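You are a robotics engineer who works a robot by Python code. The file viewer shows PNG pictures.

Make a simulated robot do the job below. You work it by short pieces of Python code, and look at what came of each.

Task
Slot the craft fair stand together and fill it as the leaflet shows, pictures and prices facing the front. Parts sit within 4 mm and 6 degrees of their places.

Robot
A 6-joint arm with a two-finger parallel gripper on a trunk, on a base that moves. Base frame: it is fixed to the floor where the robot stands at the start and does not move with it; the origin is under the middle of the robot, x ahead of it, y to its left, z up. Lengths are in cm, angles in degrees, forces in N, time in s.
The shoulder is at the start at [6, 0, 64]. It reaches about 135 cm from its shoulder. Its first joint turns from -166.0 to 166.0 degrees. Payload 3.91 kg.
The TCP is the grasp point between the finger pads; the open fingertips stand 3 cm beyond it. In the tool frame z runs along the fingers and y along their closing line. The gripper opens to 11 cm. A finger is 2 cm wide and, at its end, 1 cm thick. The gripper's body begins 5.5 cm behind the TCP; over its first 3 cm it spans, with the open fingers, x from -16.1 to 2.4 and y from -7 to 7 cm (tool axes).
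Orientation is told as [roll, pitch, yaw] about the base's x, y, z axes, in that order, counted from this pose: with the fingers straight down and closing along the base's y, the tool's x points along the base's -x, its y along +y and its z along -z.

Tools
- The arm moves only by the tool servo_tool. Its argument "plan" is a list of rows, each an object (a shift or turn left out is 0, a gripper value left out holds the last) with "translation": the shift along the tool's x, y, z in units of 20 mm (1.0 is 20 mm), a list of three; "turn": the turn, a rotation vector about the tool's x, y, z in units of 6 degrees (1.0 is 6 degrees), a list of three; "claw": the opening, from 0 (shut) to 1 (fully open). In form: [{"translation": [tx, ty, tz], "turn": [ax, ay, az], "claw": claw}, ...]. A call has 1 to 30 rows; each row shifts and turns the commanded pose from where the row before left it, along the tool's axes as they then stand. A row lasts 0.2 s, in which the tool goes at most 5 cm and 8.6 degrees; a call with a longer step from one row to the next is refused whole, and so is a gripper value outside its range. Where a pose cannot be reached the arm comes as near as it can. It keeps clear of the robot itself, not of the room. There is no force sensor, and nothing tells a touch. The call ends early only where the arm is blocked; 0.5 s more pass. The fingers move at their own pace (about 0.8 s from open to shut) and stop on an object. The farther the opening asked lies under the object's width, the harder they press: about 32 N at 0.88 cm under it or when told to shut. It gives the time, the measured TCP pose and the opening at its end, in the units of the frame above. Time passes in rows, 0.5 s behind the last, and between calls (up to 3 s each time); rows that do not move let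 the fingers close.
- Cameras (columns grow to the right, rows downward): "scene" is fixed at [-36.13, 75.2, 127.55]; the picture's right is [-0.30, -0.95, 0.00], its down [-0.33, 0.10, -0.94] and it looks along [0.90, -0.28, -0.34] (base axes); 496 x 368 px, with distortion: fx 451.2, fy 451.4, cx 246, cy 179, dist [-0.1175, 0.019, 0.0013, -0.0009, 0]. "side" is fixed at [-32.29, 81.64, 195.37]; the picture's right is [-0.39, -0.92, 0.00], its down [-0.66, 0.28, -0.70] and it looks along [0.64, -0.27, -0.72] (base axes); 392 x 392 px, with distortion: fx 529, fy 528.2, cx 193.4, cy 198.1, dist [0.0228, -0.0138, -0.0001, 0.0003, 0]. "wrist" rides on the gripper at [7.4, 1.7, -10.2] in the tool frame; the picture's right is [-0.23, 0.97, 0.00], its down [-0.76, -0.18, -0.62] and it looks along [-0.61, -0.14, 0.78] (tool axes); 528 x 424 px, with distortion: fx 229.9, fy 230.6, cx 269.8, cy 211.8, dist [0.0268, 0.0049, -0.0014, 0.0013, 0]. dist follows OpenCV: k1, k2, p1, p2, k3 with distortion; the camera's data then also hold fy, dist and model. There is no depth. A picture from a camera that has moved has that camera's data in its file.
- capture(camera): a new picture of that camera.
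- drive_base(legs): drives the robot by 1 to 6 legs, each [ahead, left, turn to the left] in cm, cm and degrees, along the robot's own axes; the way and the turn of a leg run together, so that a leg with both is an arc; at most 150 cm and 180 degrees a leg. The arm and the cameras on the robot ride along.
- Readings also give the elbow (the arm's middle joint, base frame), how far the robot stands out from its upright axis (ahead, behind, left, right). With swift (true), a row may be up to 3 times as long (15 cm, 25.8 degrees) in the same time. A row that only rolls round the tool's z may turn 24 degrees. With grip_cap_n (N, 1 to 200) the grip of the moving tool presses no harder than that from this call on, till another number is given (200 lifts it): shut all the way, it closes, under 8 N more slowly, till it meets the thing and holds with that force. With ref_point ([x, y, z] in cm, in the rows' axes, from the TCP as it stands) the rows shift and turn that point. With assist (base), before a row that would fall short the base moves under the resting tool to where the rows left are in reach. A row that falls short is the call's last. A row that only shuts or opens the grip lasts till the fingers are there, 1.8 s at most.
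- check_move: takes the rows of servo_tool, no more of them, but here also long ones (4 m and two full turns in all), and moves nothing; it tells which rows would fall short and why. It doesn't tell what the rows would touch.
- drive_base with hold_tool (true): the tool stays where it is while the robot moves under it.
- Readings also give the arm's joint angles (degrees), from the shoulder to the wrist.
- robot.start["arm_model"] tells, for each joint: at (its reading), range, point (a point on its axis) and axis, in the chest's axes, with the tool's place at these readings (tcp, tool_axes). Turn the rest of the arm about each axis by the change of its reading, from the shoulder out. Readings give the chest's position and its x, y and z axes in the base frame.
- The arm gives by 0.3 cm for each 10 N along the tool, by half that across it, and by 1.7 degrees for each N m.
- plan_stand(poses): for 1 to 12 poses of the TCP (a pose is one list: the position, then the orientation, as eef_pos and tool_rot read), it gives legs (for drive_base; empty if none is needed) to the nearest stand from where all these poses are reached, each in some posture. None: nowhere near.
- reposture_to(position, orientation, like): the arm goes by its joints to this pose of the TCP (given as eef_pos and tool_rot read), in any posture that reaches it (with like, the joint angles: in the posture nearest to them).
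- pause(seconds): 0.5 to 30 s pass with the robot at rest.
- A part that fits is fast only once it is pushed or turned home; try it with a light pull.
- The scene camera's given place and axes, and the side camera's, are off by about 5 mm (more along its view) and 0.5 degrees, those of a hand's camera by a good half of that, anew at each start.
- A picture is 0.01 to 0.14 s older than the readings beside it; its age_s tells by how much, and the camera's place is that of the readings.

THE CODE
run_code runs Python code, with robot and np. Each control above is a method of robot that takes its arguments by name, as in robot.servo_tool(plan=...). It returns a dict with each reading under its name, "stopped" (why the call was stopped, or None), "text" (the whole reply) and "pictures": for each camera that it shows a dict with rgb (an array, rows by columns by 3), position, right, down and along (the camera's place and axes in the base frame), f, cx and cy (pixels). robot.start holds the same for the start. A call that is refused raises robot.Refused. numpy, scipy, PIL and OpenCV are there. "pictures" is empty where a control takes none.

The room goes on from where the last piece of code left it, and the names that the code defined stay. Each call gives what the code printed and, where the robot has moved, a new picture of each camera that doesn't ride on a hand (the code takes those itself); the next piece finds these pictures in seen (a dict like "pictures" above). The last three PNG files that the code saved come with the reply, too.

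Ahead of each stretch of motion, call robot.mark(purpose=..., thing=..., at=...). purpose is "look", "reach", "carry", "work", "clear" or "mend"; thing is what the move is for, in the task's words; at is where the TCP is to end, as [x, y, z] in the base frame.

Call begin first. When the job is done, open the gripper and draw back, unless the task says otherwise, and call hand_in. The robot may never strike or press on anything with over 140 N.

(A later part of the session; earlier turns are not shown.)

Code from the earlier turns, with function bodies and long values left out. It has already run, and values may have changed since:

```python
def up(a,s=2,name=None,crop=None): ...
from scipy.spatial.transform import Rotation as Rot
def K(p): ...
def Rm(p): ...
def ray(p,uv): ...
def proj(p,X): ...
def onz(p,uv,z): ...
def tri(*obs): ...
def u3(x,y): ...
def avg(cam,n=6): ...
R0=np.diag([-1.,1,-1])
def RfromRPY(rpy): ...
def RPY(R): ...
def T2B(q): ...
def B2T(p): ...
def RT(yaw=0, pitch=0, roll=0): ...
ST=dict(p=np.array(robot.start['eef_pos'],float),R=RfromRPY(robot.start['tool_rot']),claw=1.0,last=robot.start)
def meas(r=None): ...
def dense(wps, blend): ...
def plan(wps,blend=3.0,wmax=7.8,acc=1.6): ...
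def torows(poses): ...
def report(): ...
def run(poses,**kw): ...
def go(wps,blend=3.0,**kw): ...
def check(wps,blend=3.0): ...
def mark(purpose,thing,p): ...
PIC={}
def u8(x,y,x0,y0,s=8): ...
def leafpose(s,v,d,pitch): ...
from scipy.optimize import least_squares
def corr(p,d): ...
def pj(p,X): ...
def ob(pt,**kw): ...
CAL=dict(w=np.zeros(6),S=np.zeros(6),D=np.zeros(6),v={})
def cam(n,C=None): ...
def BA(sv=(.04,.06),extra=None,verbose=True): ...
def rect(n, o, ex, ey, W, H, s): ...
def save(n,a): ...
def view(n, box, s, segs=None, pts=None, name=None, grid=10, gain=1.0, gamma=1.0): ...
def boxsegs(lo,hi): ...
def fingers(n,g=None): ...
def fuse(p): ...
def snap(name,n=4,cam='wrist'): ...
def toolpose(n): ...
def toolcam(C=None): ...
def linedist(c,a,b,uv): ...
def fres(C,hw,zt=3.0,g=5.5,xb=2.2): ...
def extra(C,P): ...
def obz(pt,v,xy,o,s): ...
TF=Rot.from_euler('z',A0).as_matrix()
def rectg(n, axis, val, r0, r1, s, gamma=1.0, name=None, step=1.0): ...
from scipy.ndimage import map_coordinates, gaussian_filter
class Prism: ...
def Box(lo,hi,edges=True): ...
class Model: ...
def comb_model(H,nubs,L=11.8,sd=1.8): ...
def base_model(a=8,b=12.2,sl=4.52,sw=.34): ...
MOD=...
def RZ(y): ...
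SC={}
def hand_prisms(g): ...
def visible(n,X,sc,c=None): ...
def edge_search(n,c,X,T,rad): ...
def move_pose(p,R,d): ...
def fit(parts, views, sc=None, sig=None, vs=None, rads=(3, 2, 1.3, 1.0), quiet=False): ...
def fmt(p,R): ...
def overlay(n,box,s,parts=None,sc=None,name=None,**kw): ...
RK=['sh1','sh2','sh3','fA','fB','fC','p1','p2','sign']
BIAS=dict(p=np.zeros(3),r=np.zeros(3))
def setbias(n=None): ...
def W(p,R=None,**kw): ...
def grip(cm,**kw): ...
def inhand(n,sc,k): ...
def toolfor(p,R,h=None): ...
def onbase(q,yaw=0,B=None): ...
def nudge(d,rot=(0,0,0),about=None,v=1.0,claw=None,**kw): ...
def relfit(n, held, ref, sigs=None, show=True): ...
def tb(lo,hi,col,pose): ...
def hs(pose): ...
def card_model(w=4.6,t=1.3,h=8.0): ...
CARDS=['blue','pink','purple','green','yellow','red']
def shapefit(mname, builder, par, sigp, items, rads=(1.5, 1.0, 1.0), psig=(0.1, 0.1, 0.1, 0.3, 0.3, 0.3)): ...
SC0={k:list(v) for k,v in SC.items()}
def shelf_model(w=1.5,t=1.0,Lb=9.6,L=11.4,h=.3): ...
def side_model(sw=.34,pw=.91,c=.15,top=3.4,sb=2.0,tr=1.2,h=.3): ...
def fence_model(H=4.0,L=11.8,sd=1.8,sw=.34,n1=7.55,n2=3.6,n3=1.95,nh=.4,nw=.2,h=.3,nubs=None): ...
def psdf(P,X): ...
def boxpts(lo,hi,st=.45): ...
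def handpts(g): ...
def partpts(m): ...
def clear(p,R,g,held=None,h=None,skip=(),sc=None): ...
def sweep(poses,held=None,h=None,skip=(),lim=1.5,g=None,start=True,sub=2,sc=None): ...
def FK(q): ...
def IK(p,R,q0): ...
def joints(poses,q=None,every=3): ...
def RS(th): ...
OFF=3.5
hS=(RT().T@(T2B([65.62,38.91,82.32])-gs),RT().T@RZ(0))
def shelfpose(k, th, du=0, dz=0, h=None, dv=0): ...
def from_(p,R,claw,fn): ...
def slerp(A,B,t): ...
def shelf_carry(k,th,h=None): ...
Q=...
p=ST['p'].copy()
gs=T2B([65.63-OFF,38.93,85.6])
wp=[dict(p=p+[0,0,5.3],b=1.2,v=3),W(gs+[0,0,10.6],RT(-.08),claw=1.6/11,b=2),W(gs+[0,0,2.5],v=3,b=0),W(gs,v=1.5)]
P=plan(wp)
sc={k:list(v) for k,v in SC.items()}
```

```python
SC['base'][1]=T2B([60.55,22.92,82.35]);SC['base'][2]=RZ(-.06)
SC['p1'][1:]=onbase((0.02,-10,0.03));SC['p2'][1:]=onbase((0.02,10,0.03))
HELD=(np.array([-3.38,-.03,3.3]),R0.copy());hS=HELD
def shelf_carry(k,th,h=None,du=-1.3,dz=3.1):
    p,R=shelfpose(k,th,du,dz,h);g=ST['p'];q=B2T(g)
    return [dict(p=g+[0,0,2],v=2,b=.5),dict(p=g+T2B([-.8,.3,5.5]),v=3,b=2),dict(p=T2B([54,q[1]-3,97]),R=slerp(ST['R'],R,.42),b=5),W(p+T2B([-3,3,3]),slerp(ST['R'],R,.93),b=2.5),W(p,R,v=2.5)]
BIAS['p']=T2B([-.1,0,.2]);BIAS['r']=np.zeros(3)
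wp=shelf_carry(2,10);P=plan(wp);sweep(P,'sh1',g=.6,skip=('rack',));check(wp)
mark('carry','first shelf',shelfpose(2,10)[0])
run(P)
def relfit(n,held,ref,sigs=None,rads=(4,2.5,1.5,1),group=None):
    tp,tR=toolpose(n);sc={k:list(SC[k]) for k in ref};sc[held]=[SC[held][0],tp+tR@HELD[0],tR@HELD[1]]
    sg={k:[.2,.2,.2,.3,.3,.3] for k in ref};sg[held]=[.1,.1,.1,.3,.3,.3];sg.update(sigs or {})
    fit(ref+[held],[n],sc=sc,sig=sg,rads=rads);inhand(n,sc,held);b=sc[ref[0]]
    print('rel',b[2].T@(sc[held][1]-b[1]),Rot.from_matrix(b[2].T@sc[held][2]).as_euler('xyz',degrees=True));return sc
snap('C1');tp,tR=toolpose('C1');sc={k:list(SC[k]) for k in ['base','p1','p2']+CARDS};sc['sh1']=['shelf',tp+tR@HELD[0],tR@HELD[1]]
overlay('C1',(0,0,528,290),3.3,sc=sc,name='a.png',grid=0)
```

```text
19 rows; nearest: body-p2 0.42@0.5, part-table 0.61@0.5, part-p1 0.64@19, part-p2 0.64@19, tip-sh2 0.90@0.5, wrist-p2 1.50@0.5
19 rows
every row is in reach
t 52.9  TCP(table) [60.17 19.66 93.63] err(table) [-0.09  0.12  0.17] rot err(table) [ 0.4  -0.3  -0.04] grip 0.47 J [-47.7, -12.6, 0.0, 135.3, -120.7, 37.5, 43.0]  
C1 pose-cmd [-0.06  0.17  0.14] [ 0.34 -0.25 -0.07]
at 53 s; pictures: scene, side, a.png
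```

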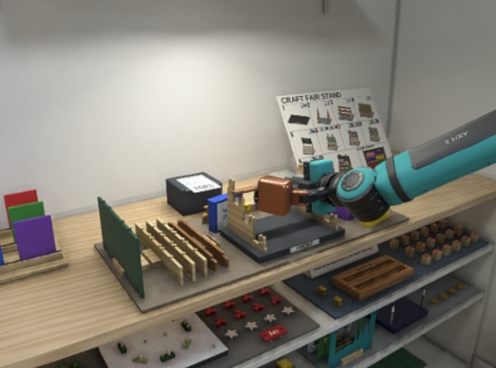

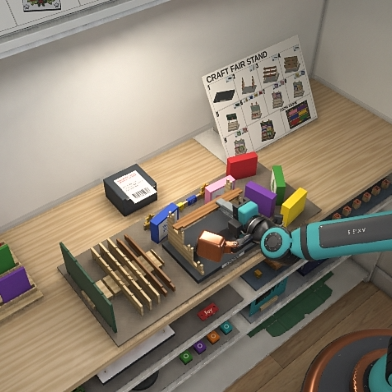

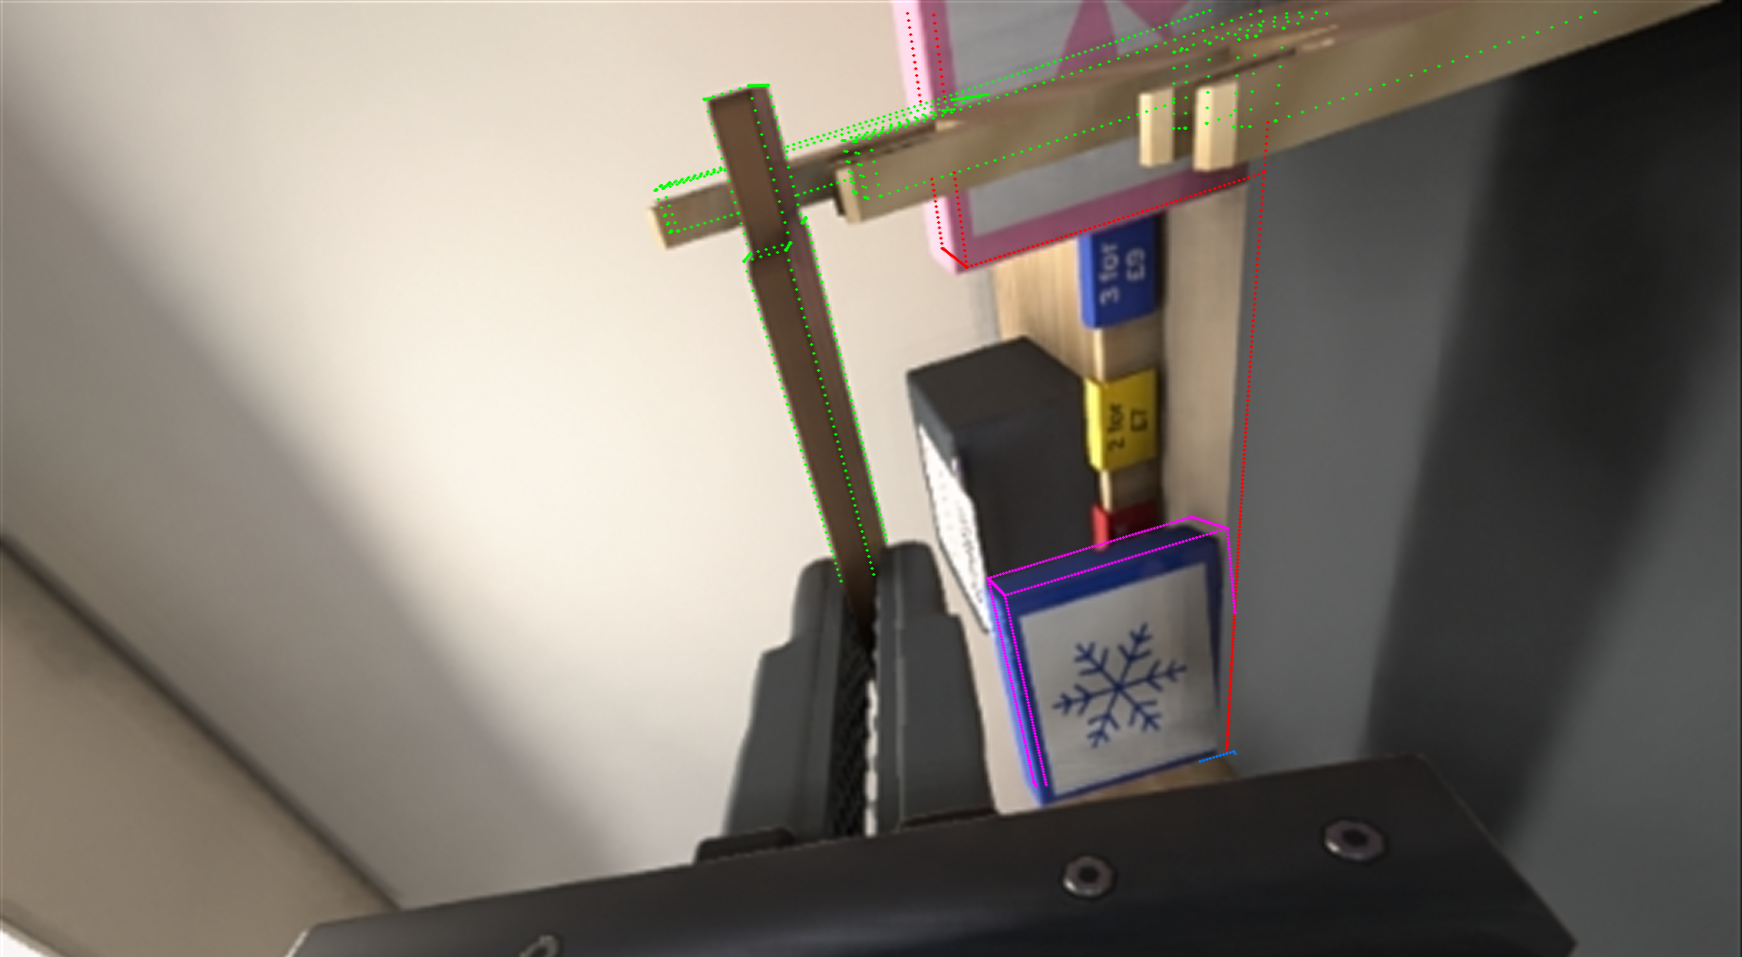

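```python
def locate(n,parts,sc=None,sp=.3,sr=.3,rng=.6,rads=(2.5,1.5,1.0),wts=None,quiet=False,init=None):
    # own pose of view n against fixed parts; shifts are in table axes
    sc=sc if sc is not None else SC;CAL['v'].pop(n,None);c0=cam(n);M=np.array([c0['right'],c0['down'],c0['along']]);piv=toolpose(n)[0]
    def dvec(x):
        Q=Rot.from_rotvec(np.radians(T2B(x[3:]))).as_matrix();pos=piv+Q@(c0['position']-piv)+T2B(x[:3]);M2=M@Q.T;Mr=Rm(PIC[n])
        return np.r_[Mr@(pos-PIC[n]['position']),np.degrees(Rot.from_matrix(M2@Mr.T).as_rotvec())]-CAL['w']
    def cm(x): return corr(PIC[n],CAL['w']+dvec(x))
    XT=[(sc[k][1]+MOD[sc[k][0]].X@sc[k][2].T,MOD[sc[k][0]].T@sc[k][2].T,MOD[sc[k][0]].I+1000*i,np.full(len(MOD[sc[k][0]].X),(wts or {}).get(k,1.))) for i,k in enumerate(parts)]
    X,T,I,Wt=[np.concatenate(a) for a in zip(*XT)];x=np.zeros(6) if init is None else np.array(init,float)
    def vis(x):
        CAL['v'][n]=dvec(x);return visible(n,X,sc)
    if rng:
        ok=vis(x);im=gaussian_filter(np.sqrt(PIC[n]['rgb']/255.)*255,(.8,.8,0));gy,gx=np.gradient(im,axis=(0,1));c_=cm(x);uv=pj(c_,X[ok]);t=pj(c_,X[ok]+T[ok]*.02)-uv;t/=np.linalg.norm(t,axis=1,keepdims=True)+1e-9
        cnt=np.bincount(I[ok])[I[ok]];ww=Wt[ok]*np.minimum(1,np.sqrt(12/cnt));best=(-1,x);g=np.arange(-rng,rng+.01,.08)
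        for a in g:
            for b in g:
                for d in g:
                    q=np.clip(pj(c_,X[ok]-T2B([a,b,d])).round().astype(int),0,[527,423])
                    s=(ww*np.minimum(np.linalg.norm(-gx[q[:,1],q[:,0]]*t[:,1:]+gy[q[:,1],q[:,0]]*t[:,:1],axis=1),20)).sum()*(1-.06*(a*a+b*b+d*d)/sp**2/2)
                    if s>best[0]: best=(s,x+np.r_[a,b,d,0,0,0])
        x=best[1]
    S=np.r_[[sp]*3,[sr]*3]
    for rad in rads:
        ok=vis(x);q,nr,wt=edge_search(n,cm(x),X[ok],T[ok],rad);cnt=np.bincount(I[ok])[I[ok]];wt=wt*Wt[ok]*np.minimum(1,np.sqrt(12/cnt))
        def f(x):
            e=((pj(cm(x),X[ok])-q)*nr).sum(1);return np.r_[wt*np.sign(e)*np.sqrt(np.log1p((e/(.35*rad))**2))*.35*rad/.7,x/S]
        s=least_squares(f,x,x_scale=S,max_nfev=15);x=s.x
    CAL['v'][n]=dvec(x);e=((pj(cm(x),X[ok])-q)*nr).sum(1)
    if not quiet: print('locate',n,'true-read',x,'sd',np.sqrt(np.diag(np.linalg.inv(s.jac.T@s.jac))),'n',int((wt>0).sum()),'med %.2f'%np.median(np.abs(e[wt>0])))
    return x
def card_model(w=4.6,t=1.3,h=8.0,c=.15): return Model([Prism([(-w+c,0),(w-c,0),(w,c),(w,h),(-w,h),(-w,c)],-t,t)])
SC['green'][1:]=[T2B([63.5,-4.5,80.72]),RZ(141)]
sc={k:list(SC[k]) for k in CARDS+['base']};MOD['card']=card_model(4.58,1.3,7.85)
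for k in CARDS: sc[k][1][2]=80.72
fit(CARDS,['L1','L2','L3','A1b','A2'],sc=sc,sig={k:[.2,.2,.05,.1,.1,2] for k in CARDS},rads=(2.5,1.8,1.2),vs={'A1b':(.1,.1),'A2':(.1,.1)})
shapefit('card',card_model,[4.58,1.3,7.85,.15],[.2,.1,.2,.01],[(v,sc,k) for v,k in [('L1','pink'),('L2','pink'),('L3','pink'),('L2','blue'),('L3','blue'),('L2','purple'),('A1b','purple'),('A1b','green'),('A1b','yellow')]],psig=(.1,.1,.05,.1,.1,.3))
for k in CARDS: SC[k]=sc[k]
def withheld(n,held,keys):
    tp,tR=toolpose(n);sc={k:list(SC[k]) for k in keys};sc[held]=[SC[held][0],tp+tR@HELD[0],tR@HELD[1]];return sc
sc=withheld('C1','sh1',['base','p1','p2']+CARDS)
xc=locate('C1',['base','p1','pink','blue'],sc,wts={'pink':.5,'blue':.5})
sc=withheld('C1','sh1',['base','p1','p2']+CARDS)
overlay('C1',(150,0,528,260),4.5,sc=sc,name='a.png',grid=0)
```

```text
view A1b [-0.13 -0.06  0.06  0.01  0.02  0.06]
 view A2 [-0.06  0.04  0.04  0.    0.    0.07]
blue [72.34 31.12 80.66] [  0.04  -0.08 -78.06] d [-0.01 -0.1  -0.06 -0.03 -0.01 -2.4 ] sd [0.01 0.01 0.02 0.08 0.08 0.18] {'L1': (174, 0.25), 'L2': (217, 0.23), 'L3': (227, 0.27), 'A1b': (147, 0.17), 'A2': (100, 0.13)}
pink [71.82 11.27 80.72] [  0.13  -0.17 -93.25] d [ 0.01  0.01  0.    0.04 -0.1  -0.12] sd [0.02 0.02 0.02 0.09 0.08 0.22] {'L1': (256, 0.26), 'L2': (193, 0.22), 'L3': (275, 0.25), 'A1b': (45, 0.21), 'A2': (34, 0.17)}
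purple [62.53  3.77 80.67] [-0.11  0.11 12.71] d [-0.02 -0.12 -0.05  0.01 -0.    0.26] sd [0.01 0.02 0.02 0.08 0.08 0.17] {'L1': (40, 0.11), 'L2': (238, 0.2), 'L3': (46, 0.12), 'A1b': (287, 0.23), 'A2': (286, 0.2)}
green [63.42 -4.47 80.72] [  0.05   0.02 140.37] d [ 0.08  0.03  0.    0.05  0.02 -0.63] sd [0.05 0.03 0.03 0.09 0.08 0.19] {'L2': (77, 0.98), 'A1b': (147, 0.12), 'A2': (143, 0.1)}
yellow [54.28 -1.35 80.75] [ 0.25 -0.01 99.48] d [-0.12  0.06  0.03  0.12 -0.06  0.07] sd [0.03 0.01 0.04 0.07 0.08 0.09] {'L2': (65, 0.39), 'A1b': (191, 0.31), 'A2': (159, 0.28)}
red [76.36 -1.58 80.72] [-0.03  0.03 72.11] d [-0.12 -0.08  0.    0.03 -0.   -0.7 ] sd [0.04 0.04 0.03 0.09 0.09 0.24] {'L1': (86, 0.17), 'L2': (78, 0.17), 'L3': (114, 0.25), 'A1b': (68, 0.12), 'A2': (45, 0.19)}
card [4.585, 1.288, 7.889, 0.148] +- [0.008, 0.006, 0.017, 0.01]
locate C1 true-read [-0.14 -0.23 -0.31 -0.03 -0.1   0.27] sd [0.03 0.01 0.01 0.08 0.09 0.07] n 604 med 0.25
at 53 s; pictures: a.png
```

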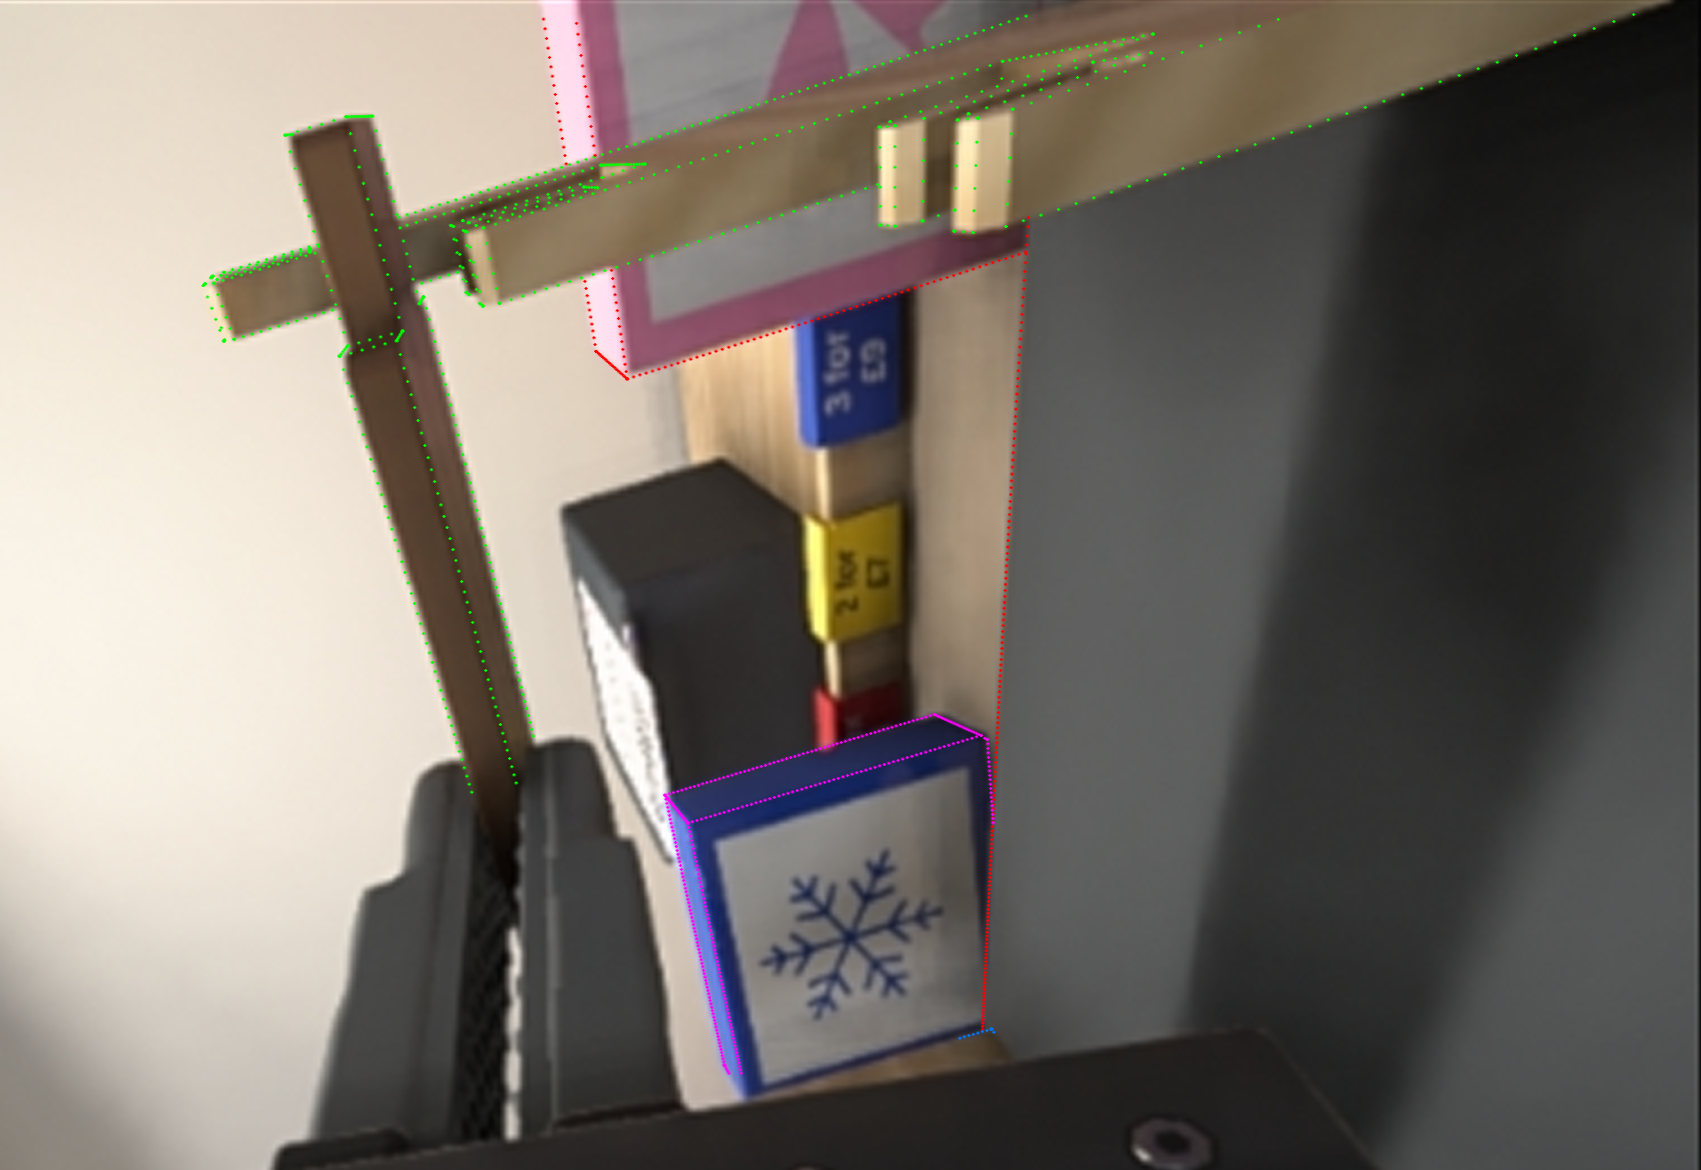

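```python
def inB(X,B=None):
    p,R=onbase((0,0,0),B=B);return (np.array(X)-p)@R
def shelfstate(sc,k,lev,ref=None):
    p,R=sc[k][1:]
    for nm,x in (('right',-10),('left',10)):
        e=inB(p+R@np.array([x,.3,-1.0]));print(nm,'lower back edge du %.2f dz %.2f dv %.2f'%(e[0]-(-2.9+4*lev),e[2]-1.2-3*lev,e[1]-x))
    print('tilt %.1f'%np.degrees(np.arcsin(R[2,2])))
shelfstate(sc,'sh1',2)
s2={k:list(v) for k,v in sc.items()}
fit(['p1','sh1'],['C1'],sc=s2,sig={'p1':[.3,.2,.2,.3,.2,.2],'sh1':[.1,.1,.1,.3,.3,.3]},rads=(2.5,1.5,1));inhand('C1',s2,'sh1');print(inB(s2['p1'][1]))
overlay('C1',(185,0,400,110),8,sc=s2,name='a.png',grid=0,gamma=.8)
PIC['S3']=avg('scene');PIC['D3']=avg('side')
save('b.png',np.hstack([overlay('S3',(205,150,345,265),6,sc=s2,parts=['sh1','p1','p2','base'],grid=0),overlay('D3',(150,170,290,285),6,sc=s2,parts=['sh1','p1','p2','base'],grid=0)]))
```

```text
right lower back edge du -1.37 dz 2.72 dv -0.05
left lower back edge du -1.44 dz 2.82 dv -0.05
tilt 9.6
p1 [60.55 12.93 82.38] [ 0.08  0.   -0.01] d [-0.01  0.01  0.    0.08  0.    0.05] sd [0.05 0.01 0.01 0.1  0.16 0.08] {'C1': (247, 0.21)}
sh1 [63.36 22.88 92.76] [-80.71  -0.27  90.17] d [ 0.02  0.01 -0.05 -0.36 -0.02  0.04] sd [0.01 0.03 0.08 0.22 0.28 0.15] {'C1': (131, 0.19)}
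in hand sh1 [-3.4  -0.02  3.35] [-0.36 -0.02  0.04]
[ 0.01 -9.99  0.03]
at 53 s; pictures: a.png, b.png
```

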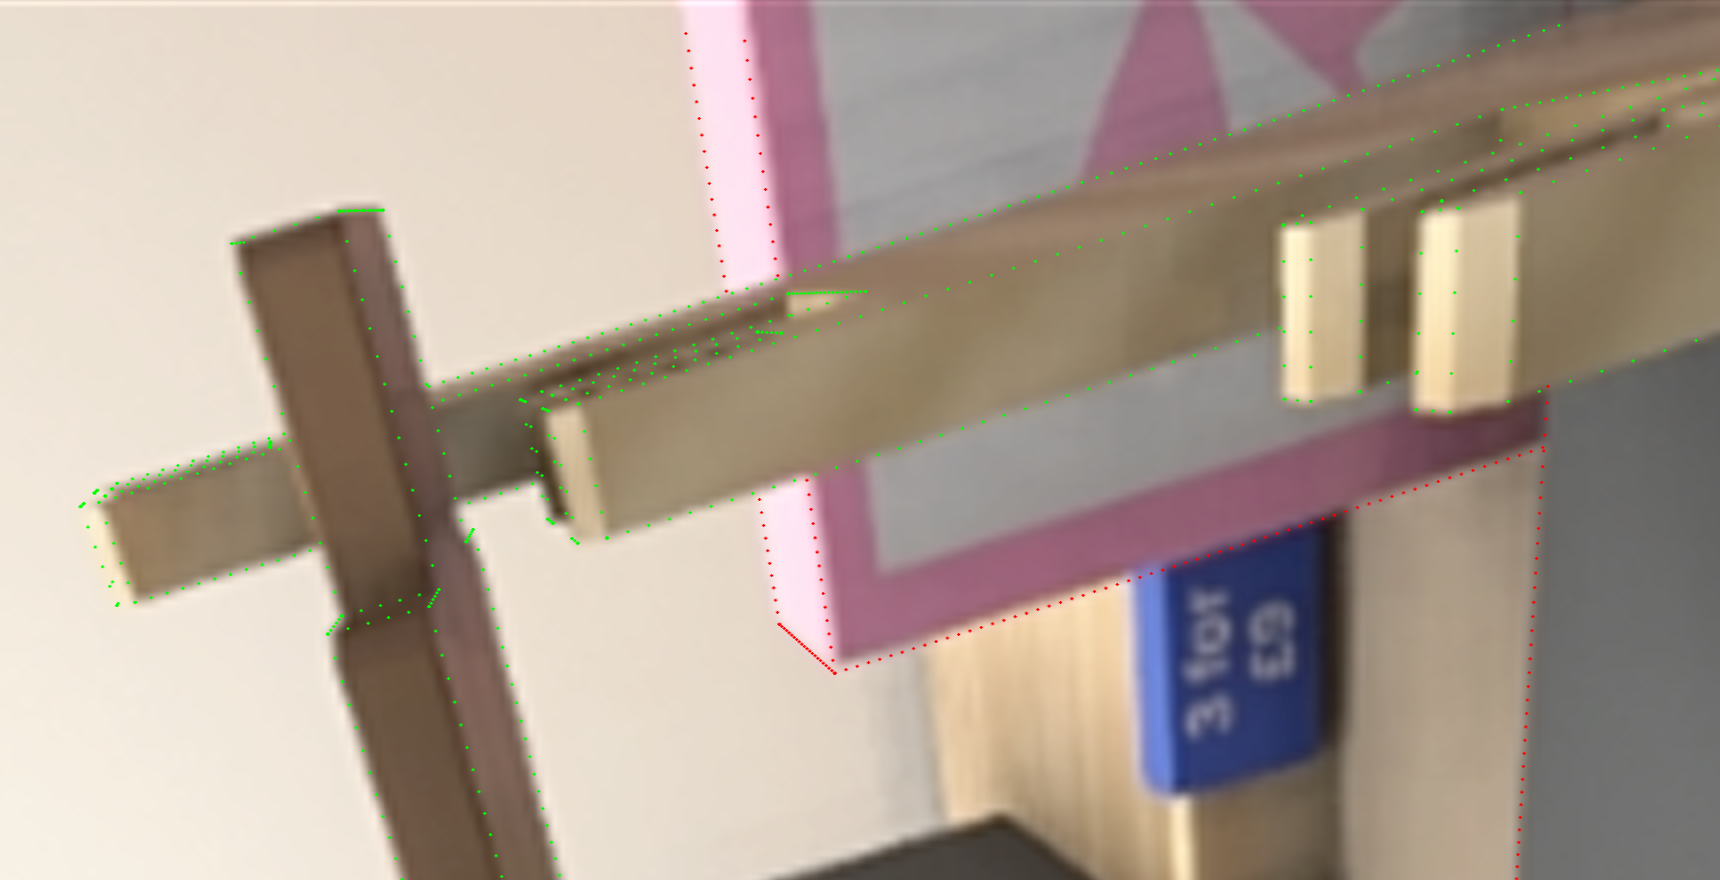

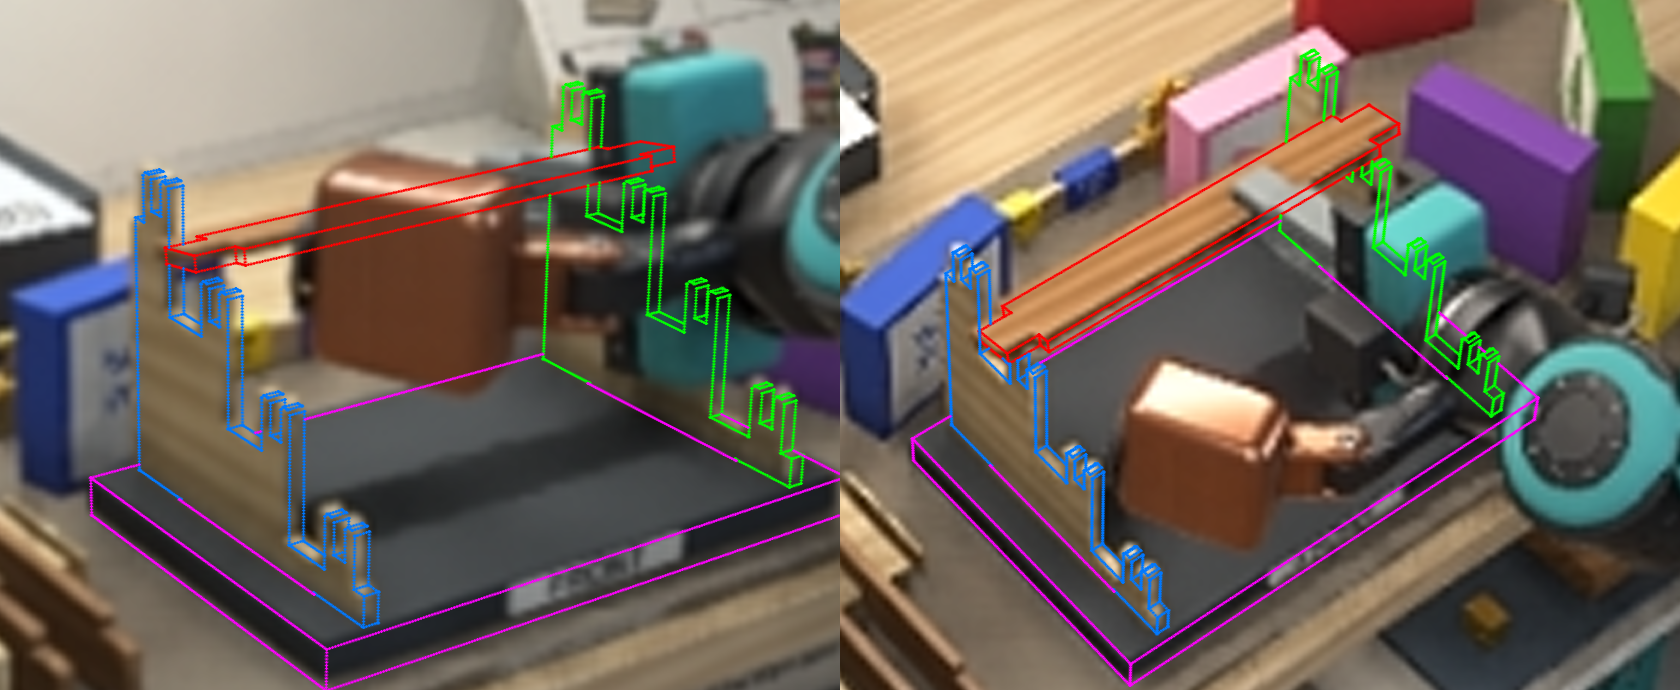

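```python
HELD=(np.array([-3.39,-.03,3.33]),R0.copy());hS=HELD
def correct_to(n,p,R):
    # commanded pose that takes the tool, as located in view n, to (p,R)
    tp,tR=toolpose(n);cp,cR=PIC[n]['cmd'];return cp+(p-tp),R@tR.T@cR
pc,Rc=correct_to('C1',*shelfpose(2,9.6,-.15,2.1))
mark('carry','first shelf',shelfpose(2,10)[0])
go([dict(p=pc+T2B([-.35,0,.45]),R=Rc,v=.8,b=.3),dict(p=pc,v=.4)])
def look_shelf(n,k,lev,init,parts=('base','p1','pink','blue'),keys=None):
    snap(n);keys=keys or [q for q in SC if q!=k and q not in('fA','fB','fC','sign','rack')]
    x=locate(n,list(parts),withheld(n,k,keys),wts={'pink':.4,'blue':.4},init=init,rng=.24)
    sc=withheld(n,k,keys);s2={q:list(v) for q,v in sc.items()}
    fit(['p1',k],[n],sc=s2,sig={'p1':[.15,.2,.2,.5,.5,.2],k:[.1,.1,.1,.3,.3,.3]},rads=(2,1.3,1),quiet=True);inhand(n,s2,k);print('p1',inB(s2['p1'][1]),fmt(*s2['p1'][1:]))
    shelfstate(sc,k,lev);overlay(n,(170,0,430,170),6,sc=sc,name='a.png',grid=0,gamma=.8)
    S_=PIC['S_']=avg('scene');D_=PIC['D_']=avg('side');save('b.png',np.hstack([view('S_',(205,150,345,265),6,grid=0),view('D_',(150,170,290,285),6,grid=0)]))
    return x,sc
xc,sc=look_shelf('C2','sh1',2,xc)
# fixed cameras against the fitted parts
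sc0={k:list(v) for k,v in SC0.items()};sc0.update({k:list(SC[k]) for k in CARDS+['base']})
for v,key in (('S1','S'),('D1','D')):
    ps=['base','purple','pink','yellow','sign','fA','sh1'] if key=='S' else ['base','sign','fC','sh1']
    fit(ps,[v],sc=sc0,sig={k:[1e-3]*6 for k in ps},vs={v:(.3,.15)},rads=(2,1.3,1),quiet=True);print(v,CAL['v'][v]);CAL[key]=CAL[key]+CAL['v'].pop(v)
X,e=tri((cam('S3'),(284.2,215.5)),(cam('D3'),(217.5,260.8)));tp,tR=toolpose('C1');print('overhang corner',B2T(X),tR.T@(X-tp),e)
```

```text
t 54.0  TCP(table) [61.31 19.51 92.99] err(table) [-0.17 -0.09  0.18] rot err(table) [-0.1  -0.15  0.27] grip 0.47 J [-46.9, -11.3, 0.0, 134.9, -122.5, 37.4, 44.2]  
C2 pose-cmd [-0.19 -0.03  0.15] [-0.15 -0.18  0.24]
locate C2 true-read [-0.07 -0.13 -0.29  0.03 -0.05  0.14] sd [0.03 0.01 0.01 0.06 0.08 0.06] n 592 med 0.26
in hand sh1 [-3.4  -0.02  3.38] [-0.29 -0.    0.02]
p1 [  0.02 -10.     0.03] [60.56 12.92 82.38] [ 0.02 -0.01 -0.05]
right lower back edge du -0.19 dz 2.18 dv -0.09
left lower back edge du -0.25 dz 2.03 dv -0.09
tilt 9.7
S1 [ 0.07  0.11 -0.14  0.02 -0.07  0.03]
D1 [ 0.02  0.02 -0.04  0.   -0.05 -0.01]
overhang corner [48.59 32.15 92.38] [-12.7    2.88 -11.11] [0.8, 0.6]
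at 54 s; pictures: scene, side, a.png, b.png
```

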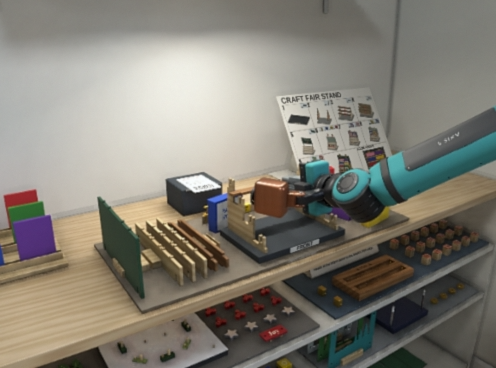

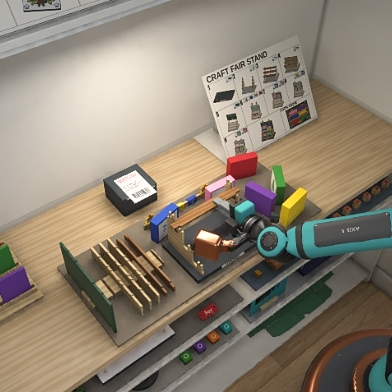

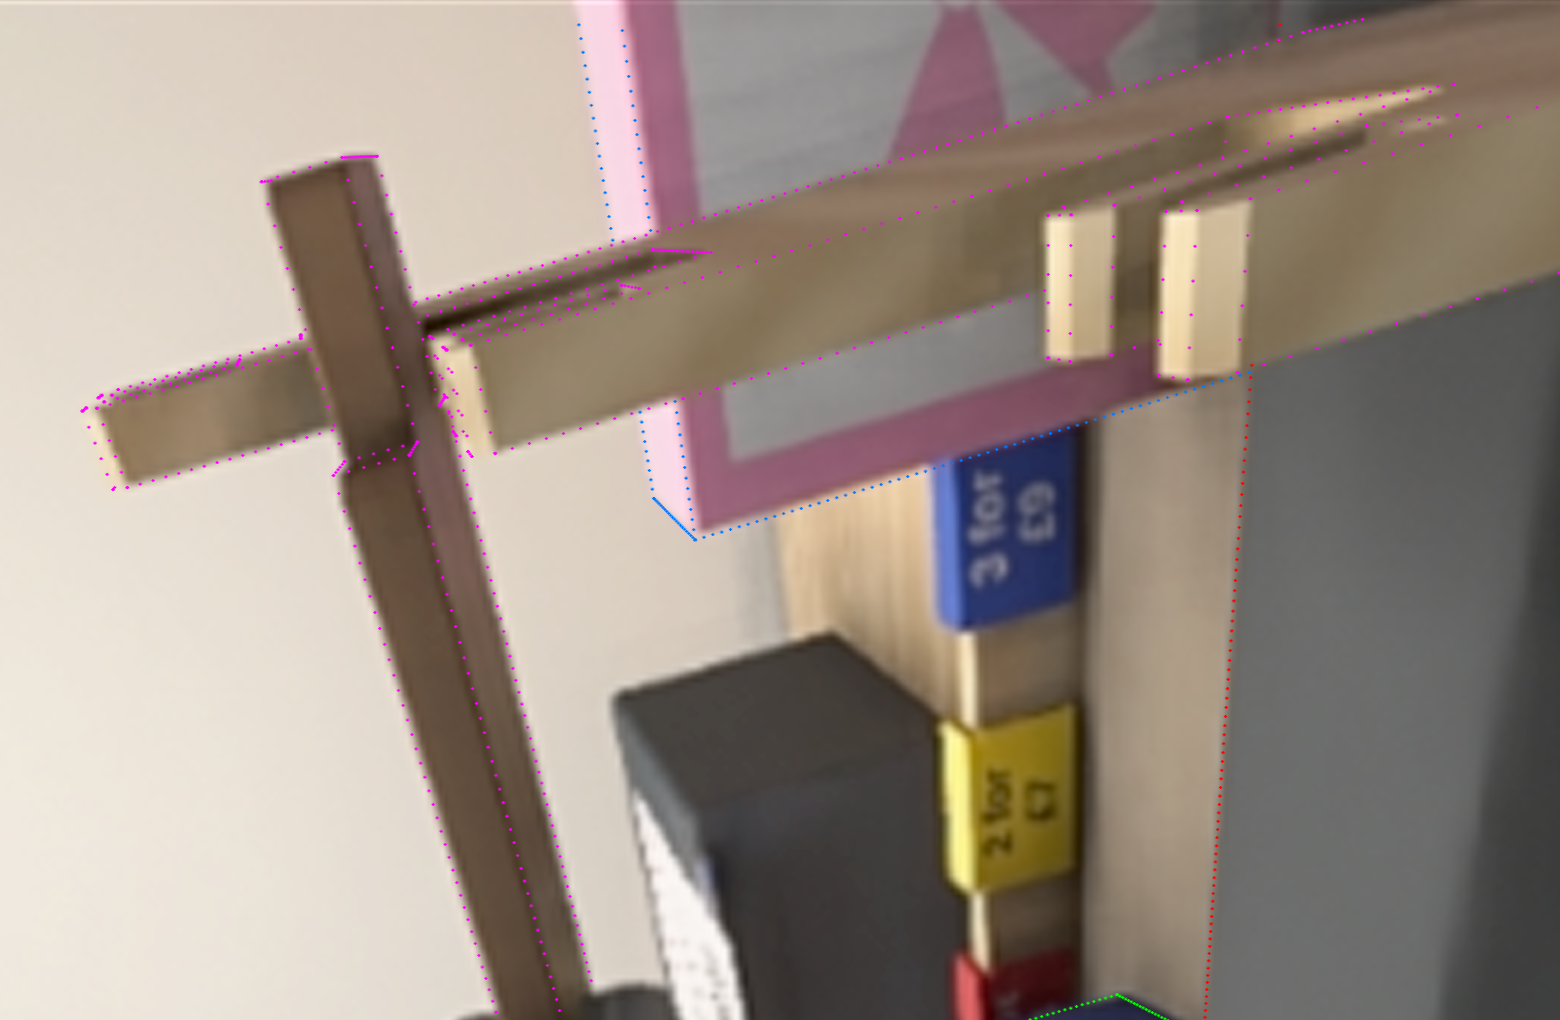

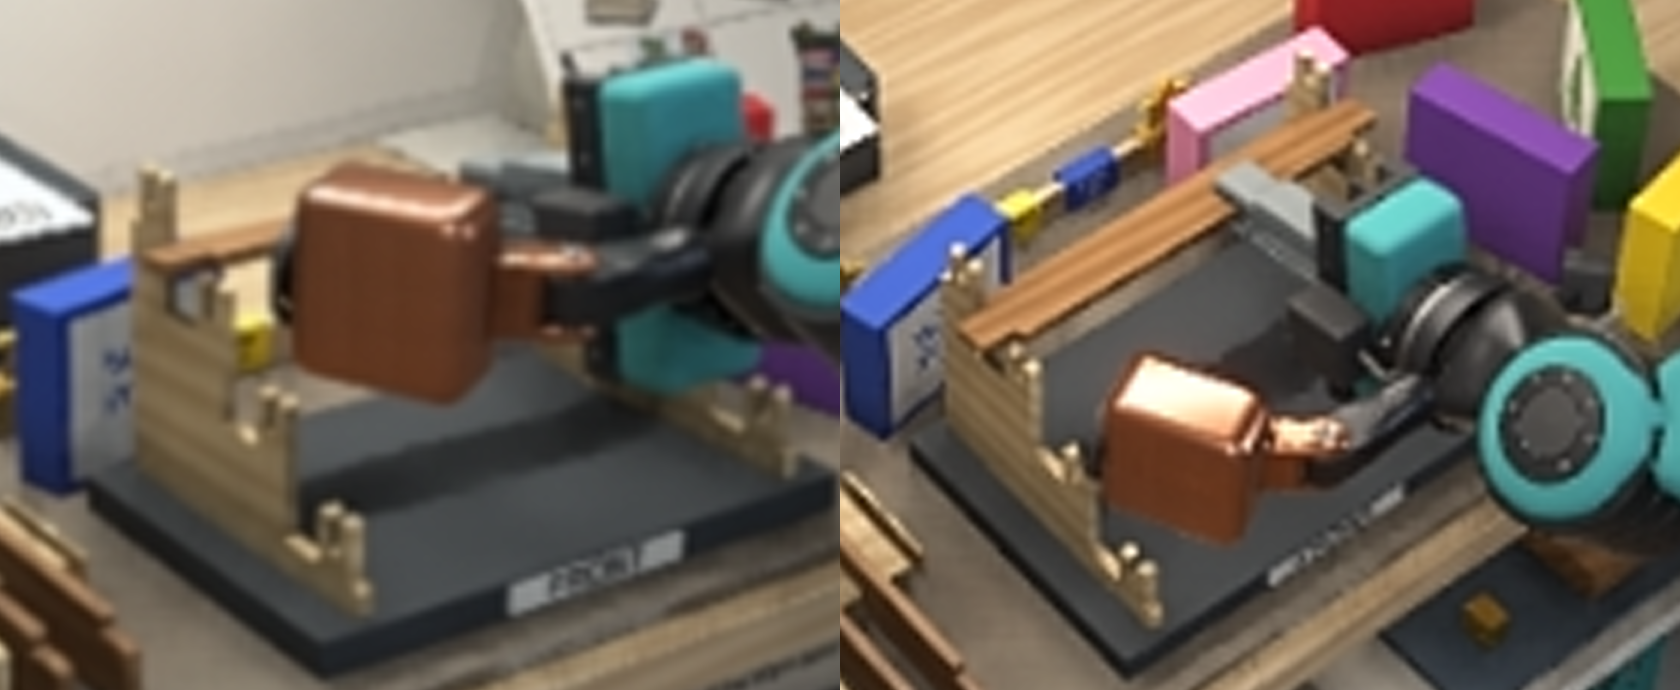

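```python
mark('carry','first shelf',shelfpose(2,10)[0])
p=ST['p'].copy();Q=Rot.from_rotvec(np.radians(T2B([.15,0,-.1]))).as_matrix()
go([dict(p=p+T2B([.03,.07,-.15]),R=Q@ST['R'],v=.4,b=.05),dict(p=p+T2B([.03,.07,-2.08]),v=.7)])
xc,sc=look_shelf('C3','sh1',2,xc)
```

```text
t 55.2  TCP(table) [61.38 19.58 90.9 ] err(table) [-0.12 -0.09  0.17] rot err(table) [ 0.15 -0.35  0.27] grip 0.47 J [-46.8, -10.0, 0.0, 136.3, -125.8, 39.1, 48.5]  
C3 pose-cmd [-0.17 -0.05  0.2 ] [ 0.11 -0.36  0.25]
locate C3 true-read [-0.1  -0.16 -0.33 -0.06 -0.02  0.22] sd [0.01 0.   0.01 0.05 0.08 0.05] n 508 med 0.24
in hand sh1 [-3.4  -0.03  3.38] [-0.34 -0.03  0.06]
p1 [  0.03 -10.     0.03] [60.57 12.92 82.38] [-0.01 -0.04 -0.07]
right lower back edge du -0.17 dz 0.07 dv -0.06
left lower back edge du -0.22 dz 0.03 dv -0.06
tilt 9.6
at 55 s; pictures: scene, side, a.png, b.png
```

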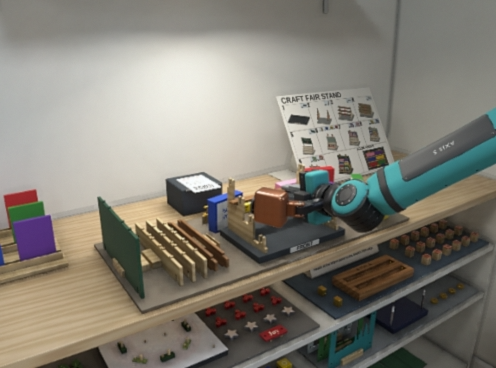

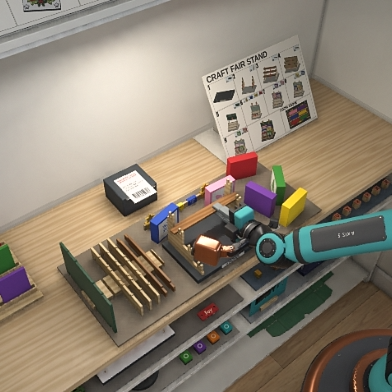

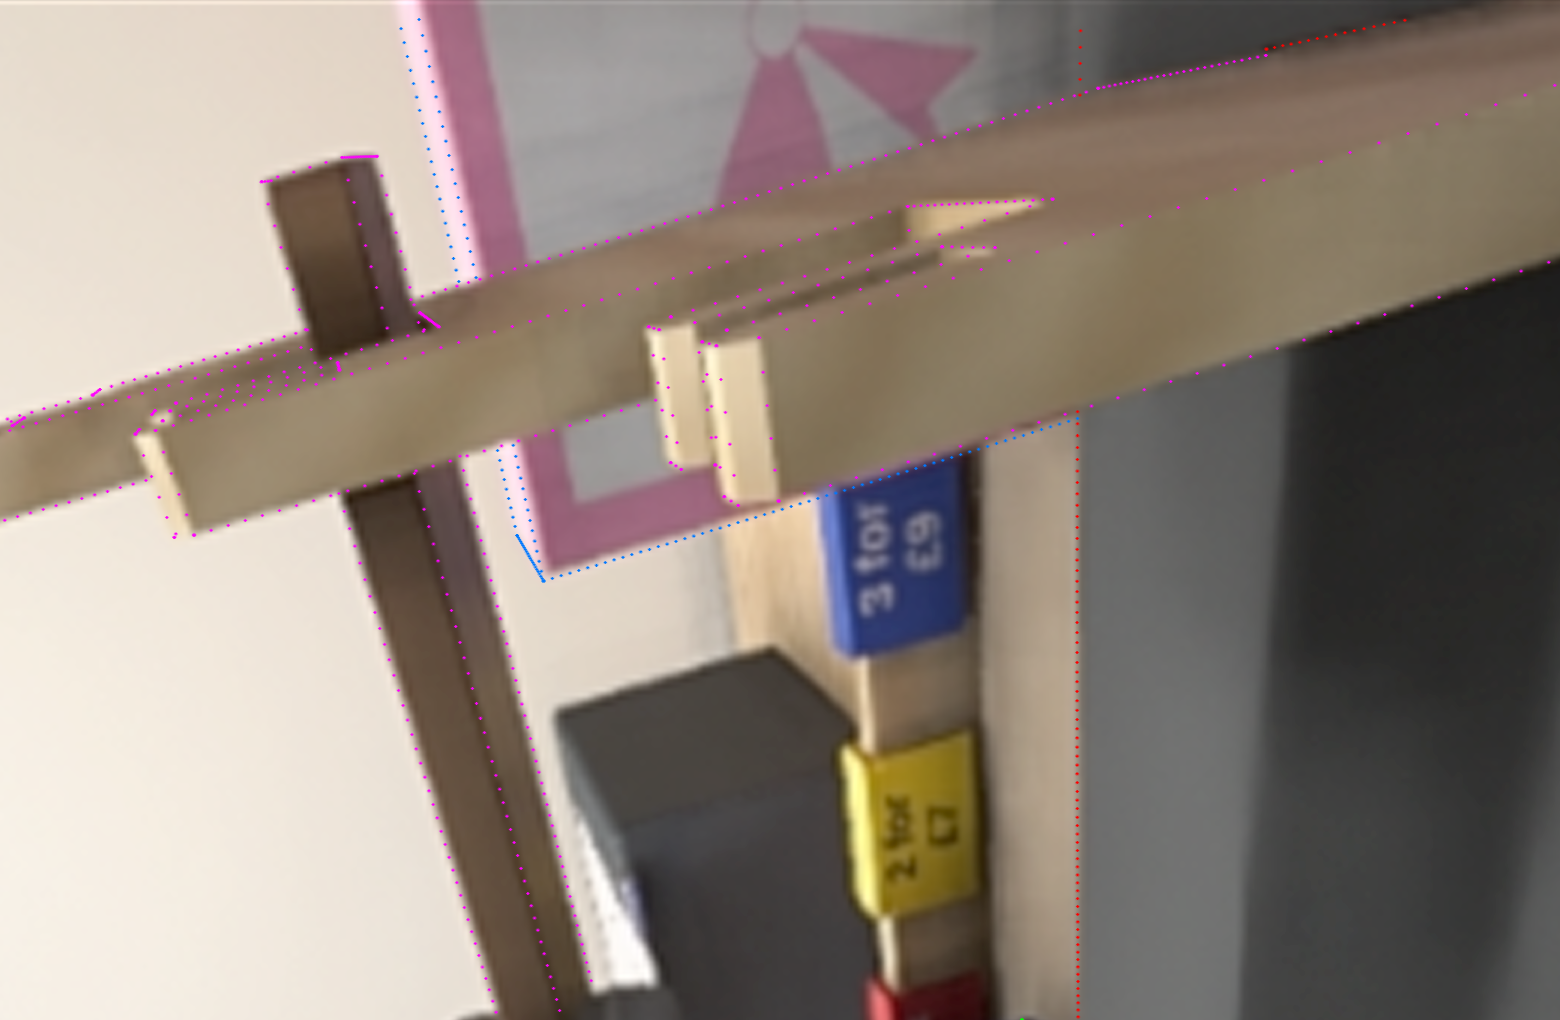

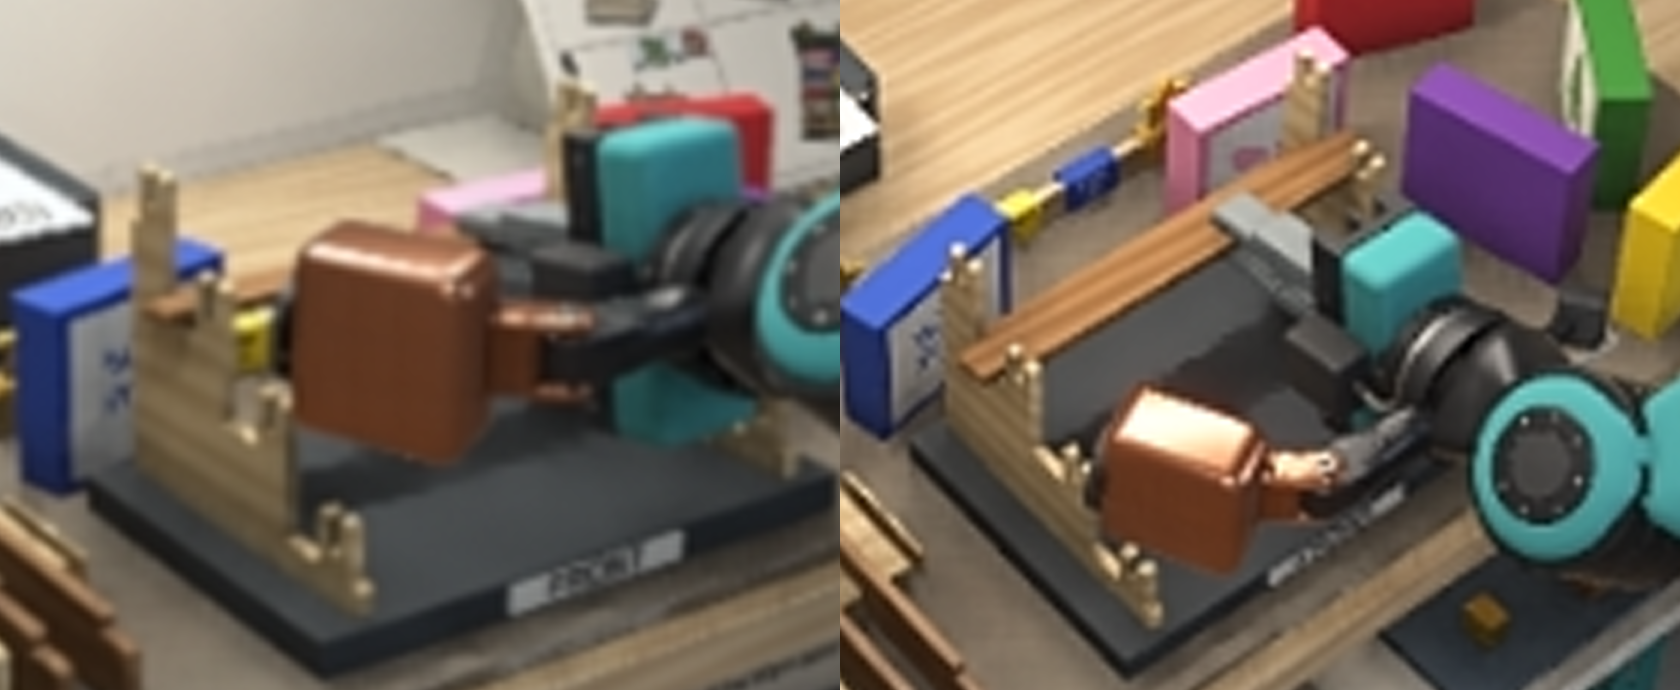

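```python
def shelf_final(lev):
    p,Rb=onbase((-4+4*lev,0,1.52+3*lev));return p,Rb@np.array([[0,0,-1],[1,0,0],[0,-1,0.]])
mark('clear','first shelf',meas()[0]+T2B([-3,0,.5]))
grip(1.6)
SC['sh1'][1:]=shelf_final(2)
snap('C4');sc={k:list(SC[k]) for k in ['base','p1','p2','sh1']+CARDS};locate('C4',['base','p1','pink','blue'],sc,wts={'pink':.4,'blue':.4},init=xc,rng=.16)
overlay('C4',(170,0,430,200),5,sc=sc,name='a.png',grid=0,gamma=.8)
def shelf_back(gs,Rg,claw=1.6):
    p,R=ST['p'],ST['R'];q=B2T(gs)
    return [dict(p=p-R[:,2]*2.5,v=2.2,b=.8),dict(p=p+T2B([-5,3,3.5]),R=slerp(R,Rg,.08),b=2.5),dict(p=T2B([54.5,q[1]-4,98]),R=slerp(R,Rg,.62),b=5,claw=claw/11),W(gs+[0,0,6],Rg,b=2),W(gs+[0,0,2.5],v=3,b=0),W(gs,v=1.5)]
BIAS['p']=T2B([-.08,-.05,.28]);BIAS['r']=T2B(np.radians([0,-.15,0]))
gs=T2B([65.65-OFF,41.5,85.6]);wp=shelf_back(gs,RT(-.08));P=plan(wp);sweep(P);Q=joints(P)
```

```text
t 56.0  TCP(table) [61.41 19.53 90.92] err(table) [-0.1  -0.14  0.19] rot err(table) [ 0.05 -0.35  0.27] grip 1.56 J [-46.8, -10.0, 0.0, 136.3, -125.7, 38.9, 48.4]  
C4 pose-cmd [-0.14 -0.09  0.22] [ 0.05 -0.33  0.25]
locate C4 true-read [-0.09 -0.16 -0.35 -0.05  0.01  0.19] sd [0.01 0.   0.01 0.05 0.08 0.05] n 494 med 0.24
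20 rows; nearest: tip-sh1 -0.29@0.5, tip-rack 0.45@20, tip-sh3 0.47@19, tip-sh2 0.49@19, fing-sh3 1.48@20
J min [ -65.  -13.    0.   93. -126.   39.   25.] max [-47.  13.   0. 137.   0.  76.  48.] step [ 5.  2.  0.  4. 16.  4.  8.] end [-53.  13.   0.  97.   0.  70.  37.]
at 56 s; pictures: scene, side, a.png
```

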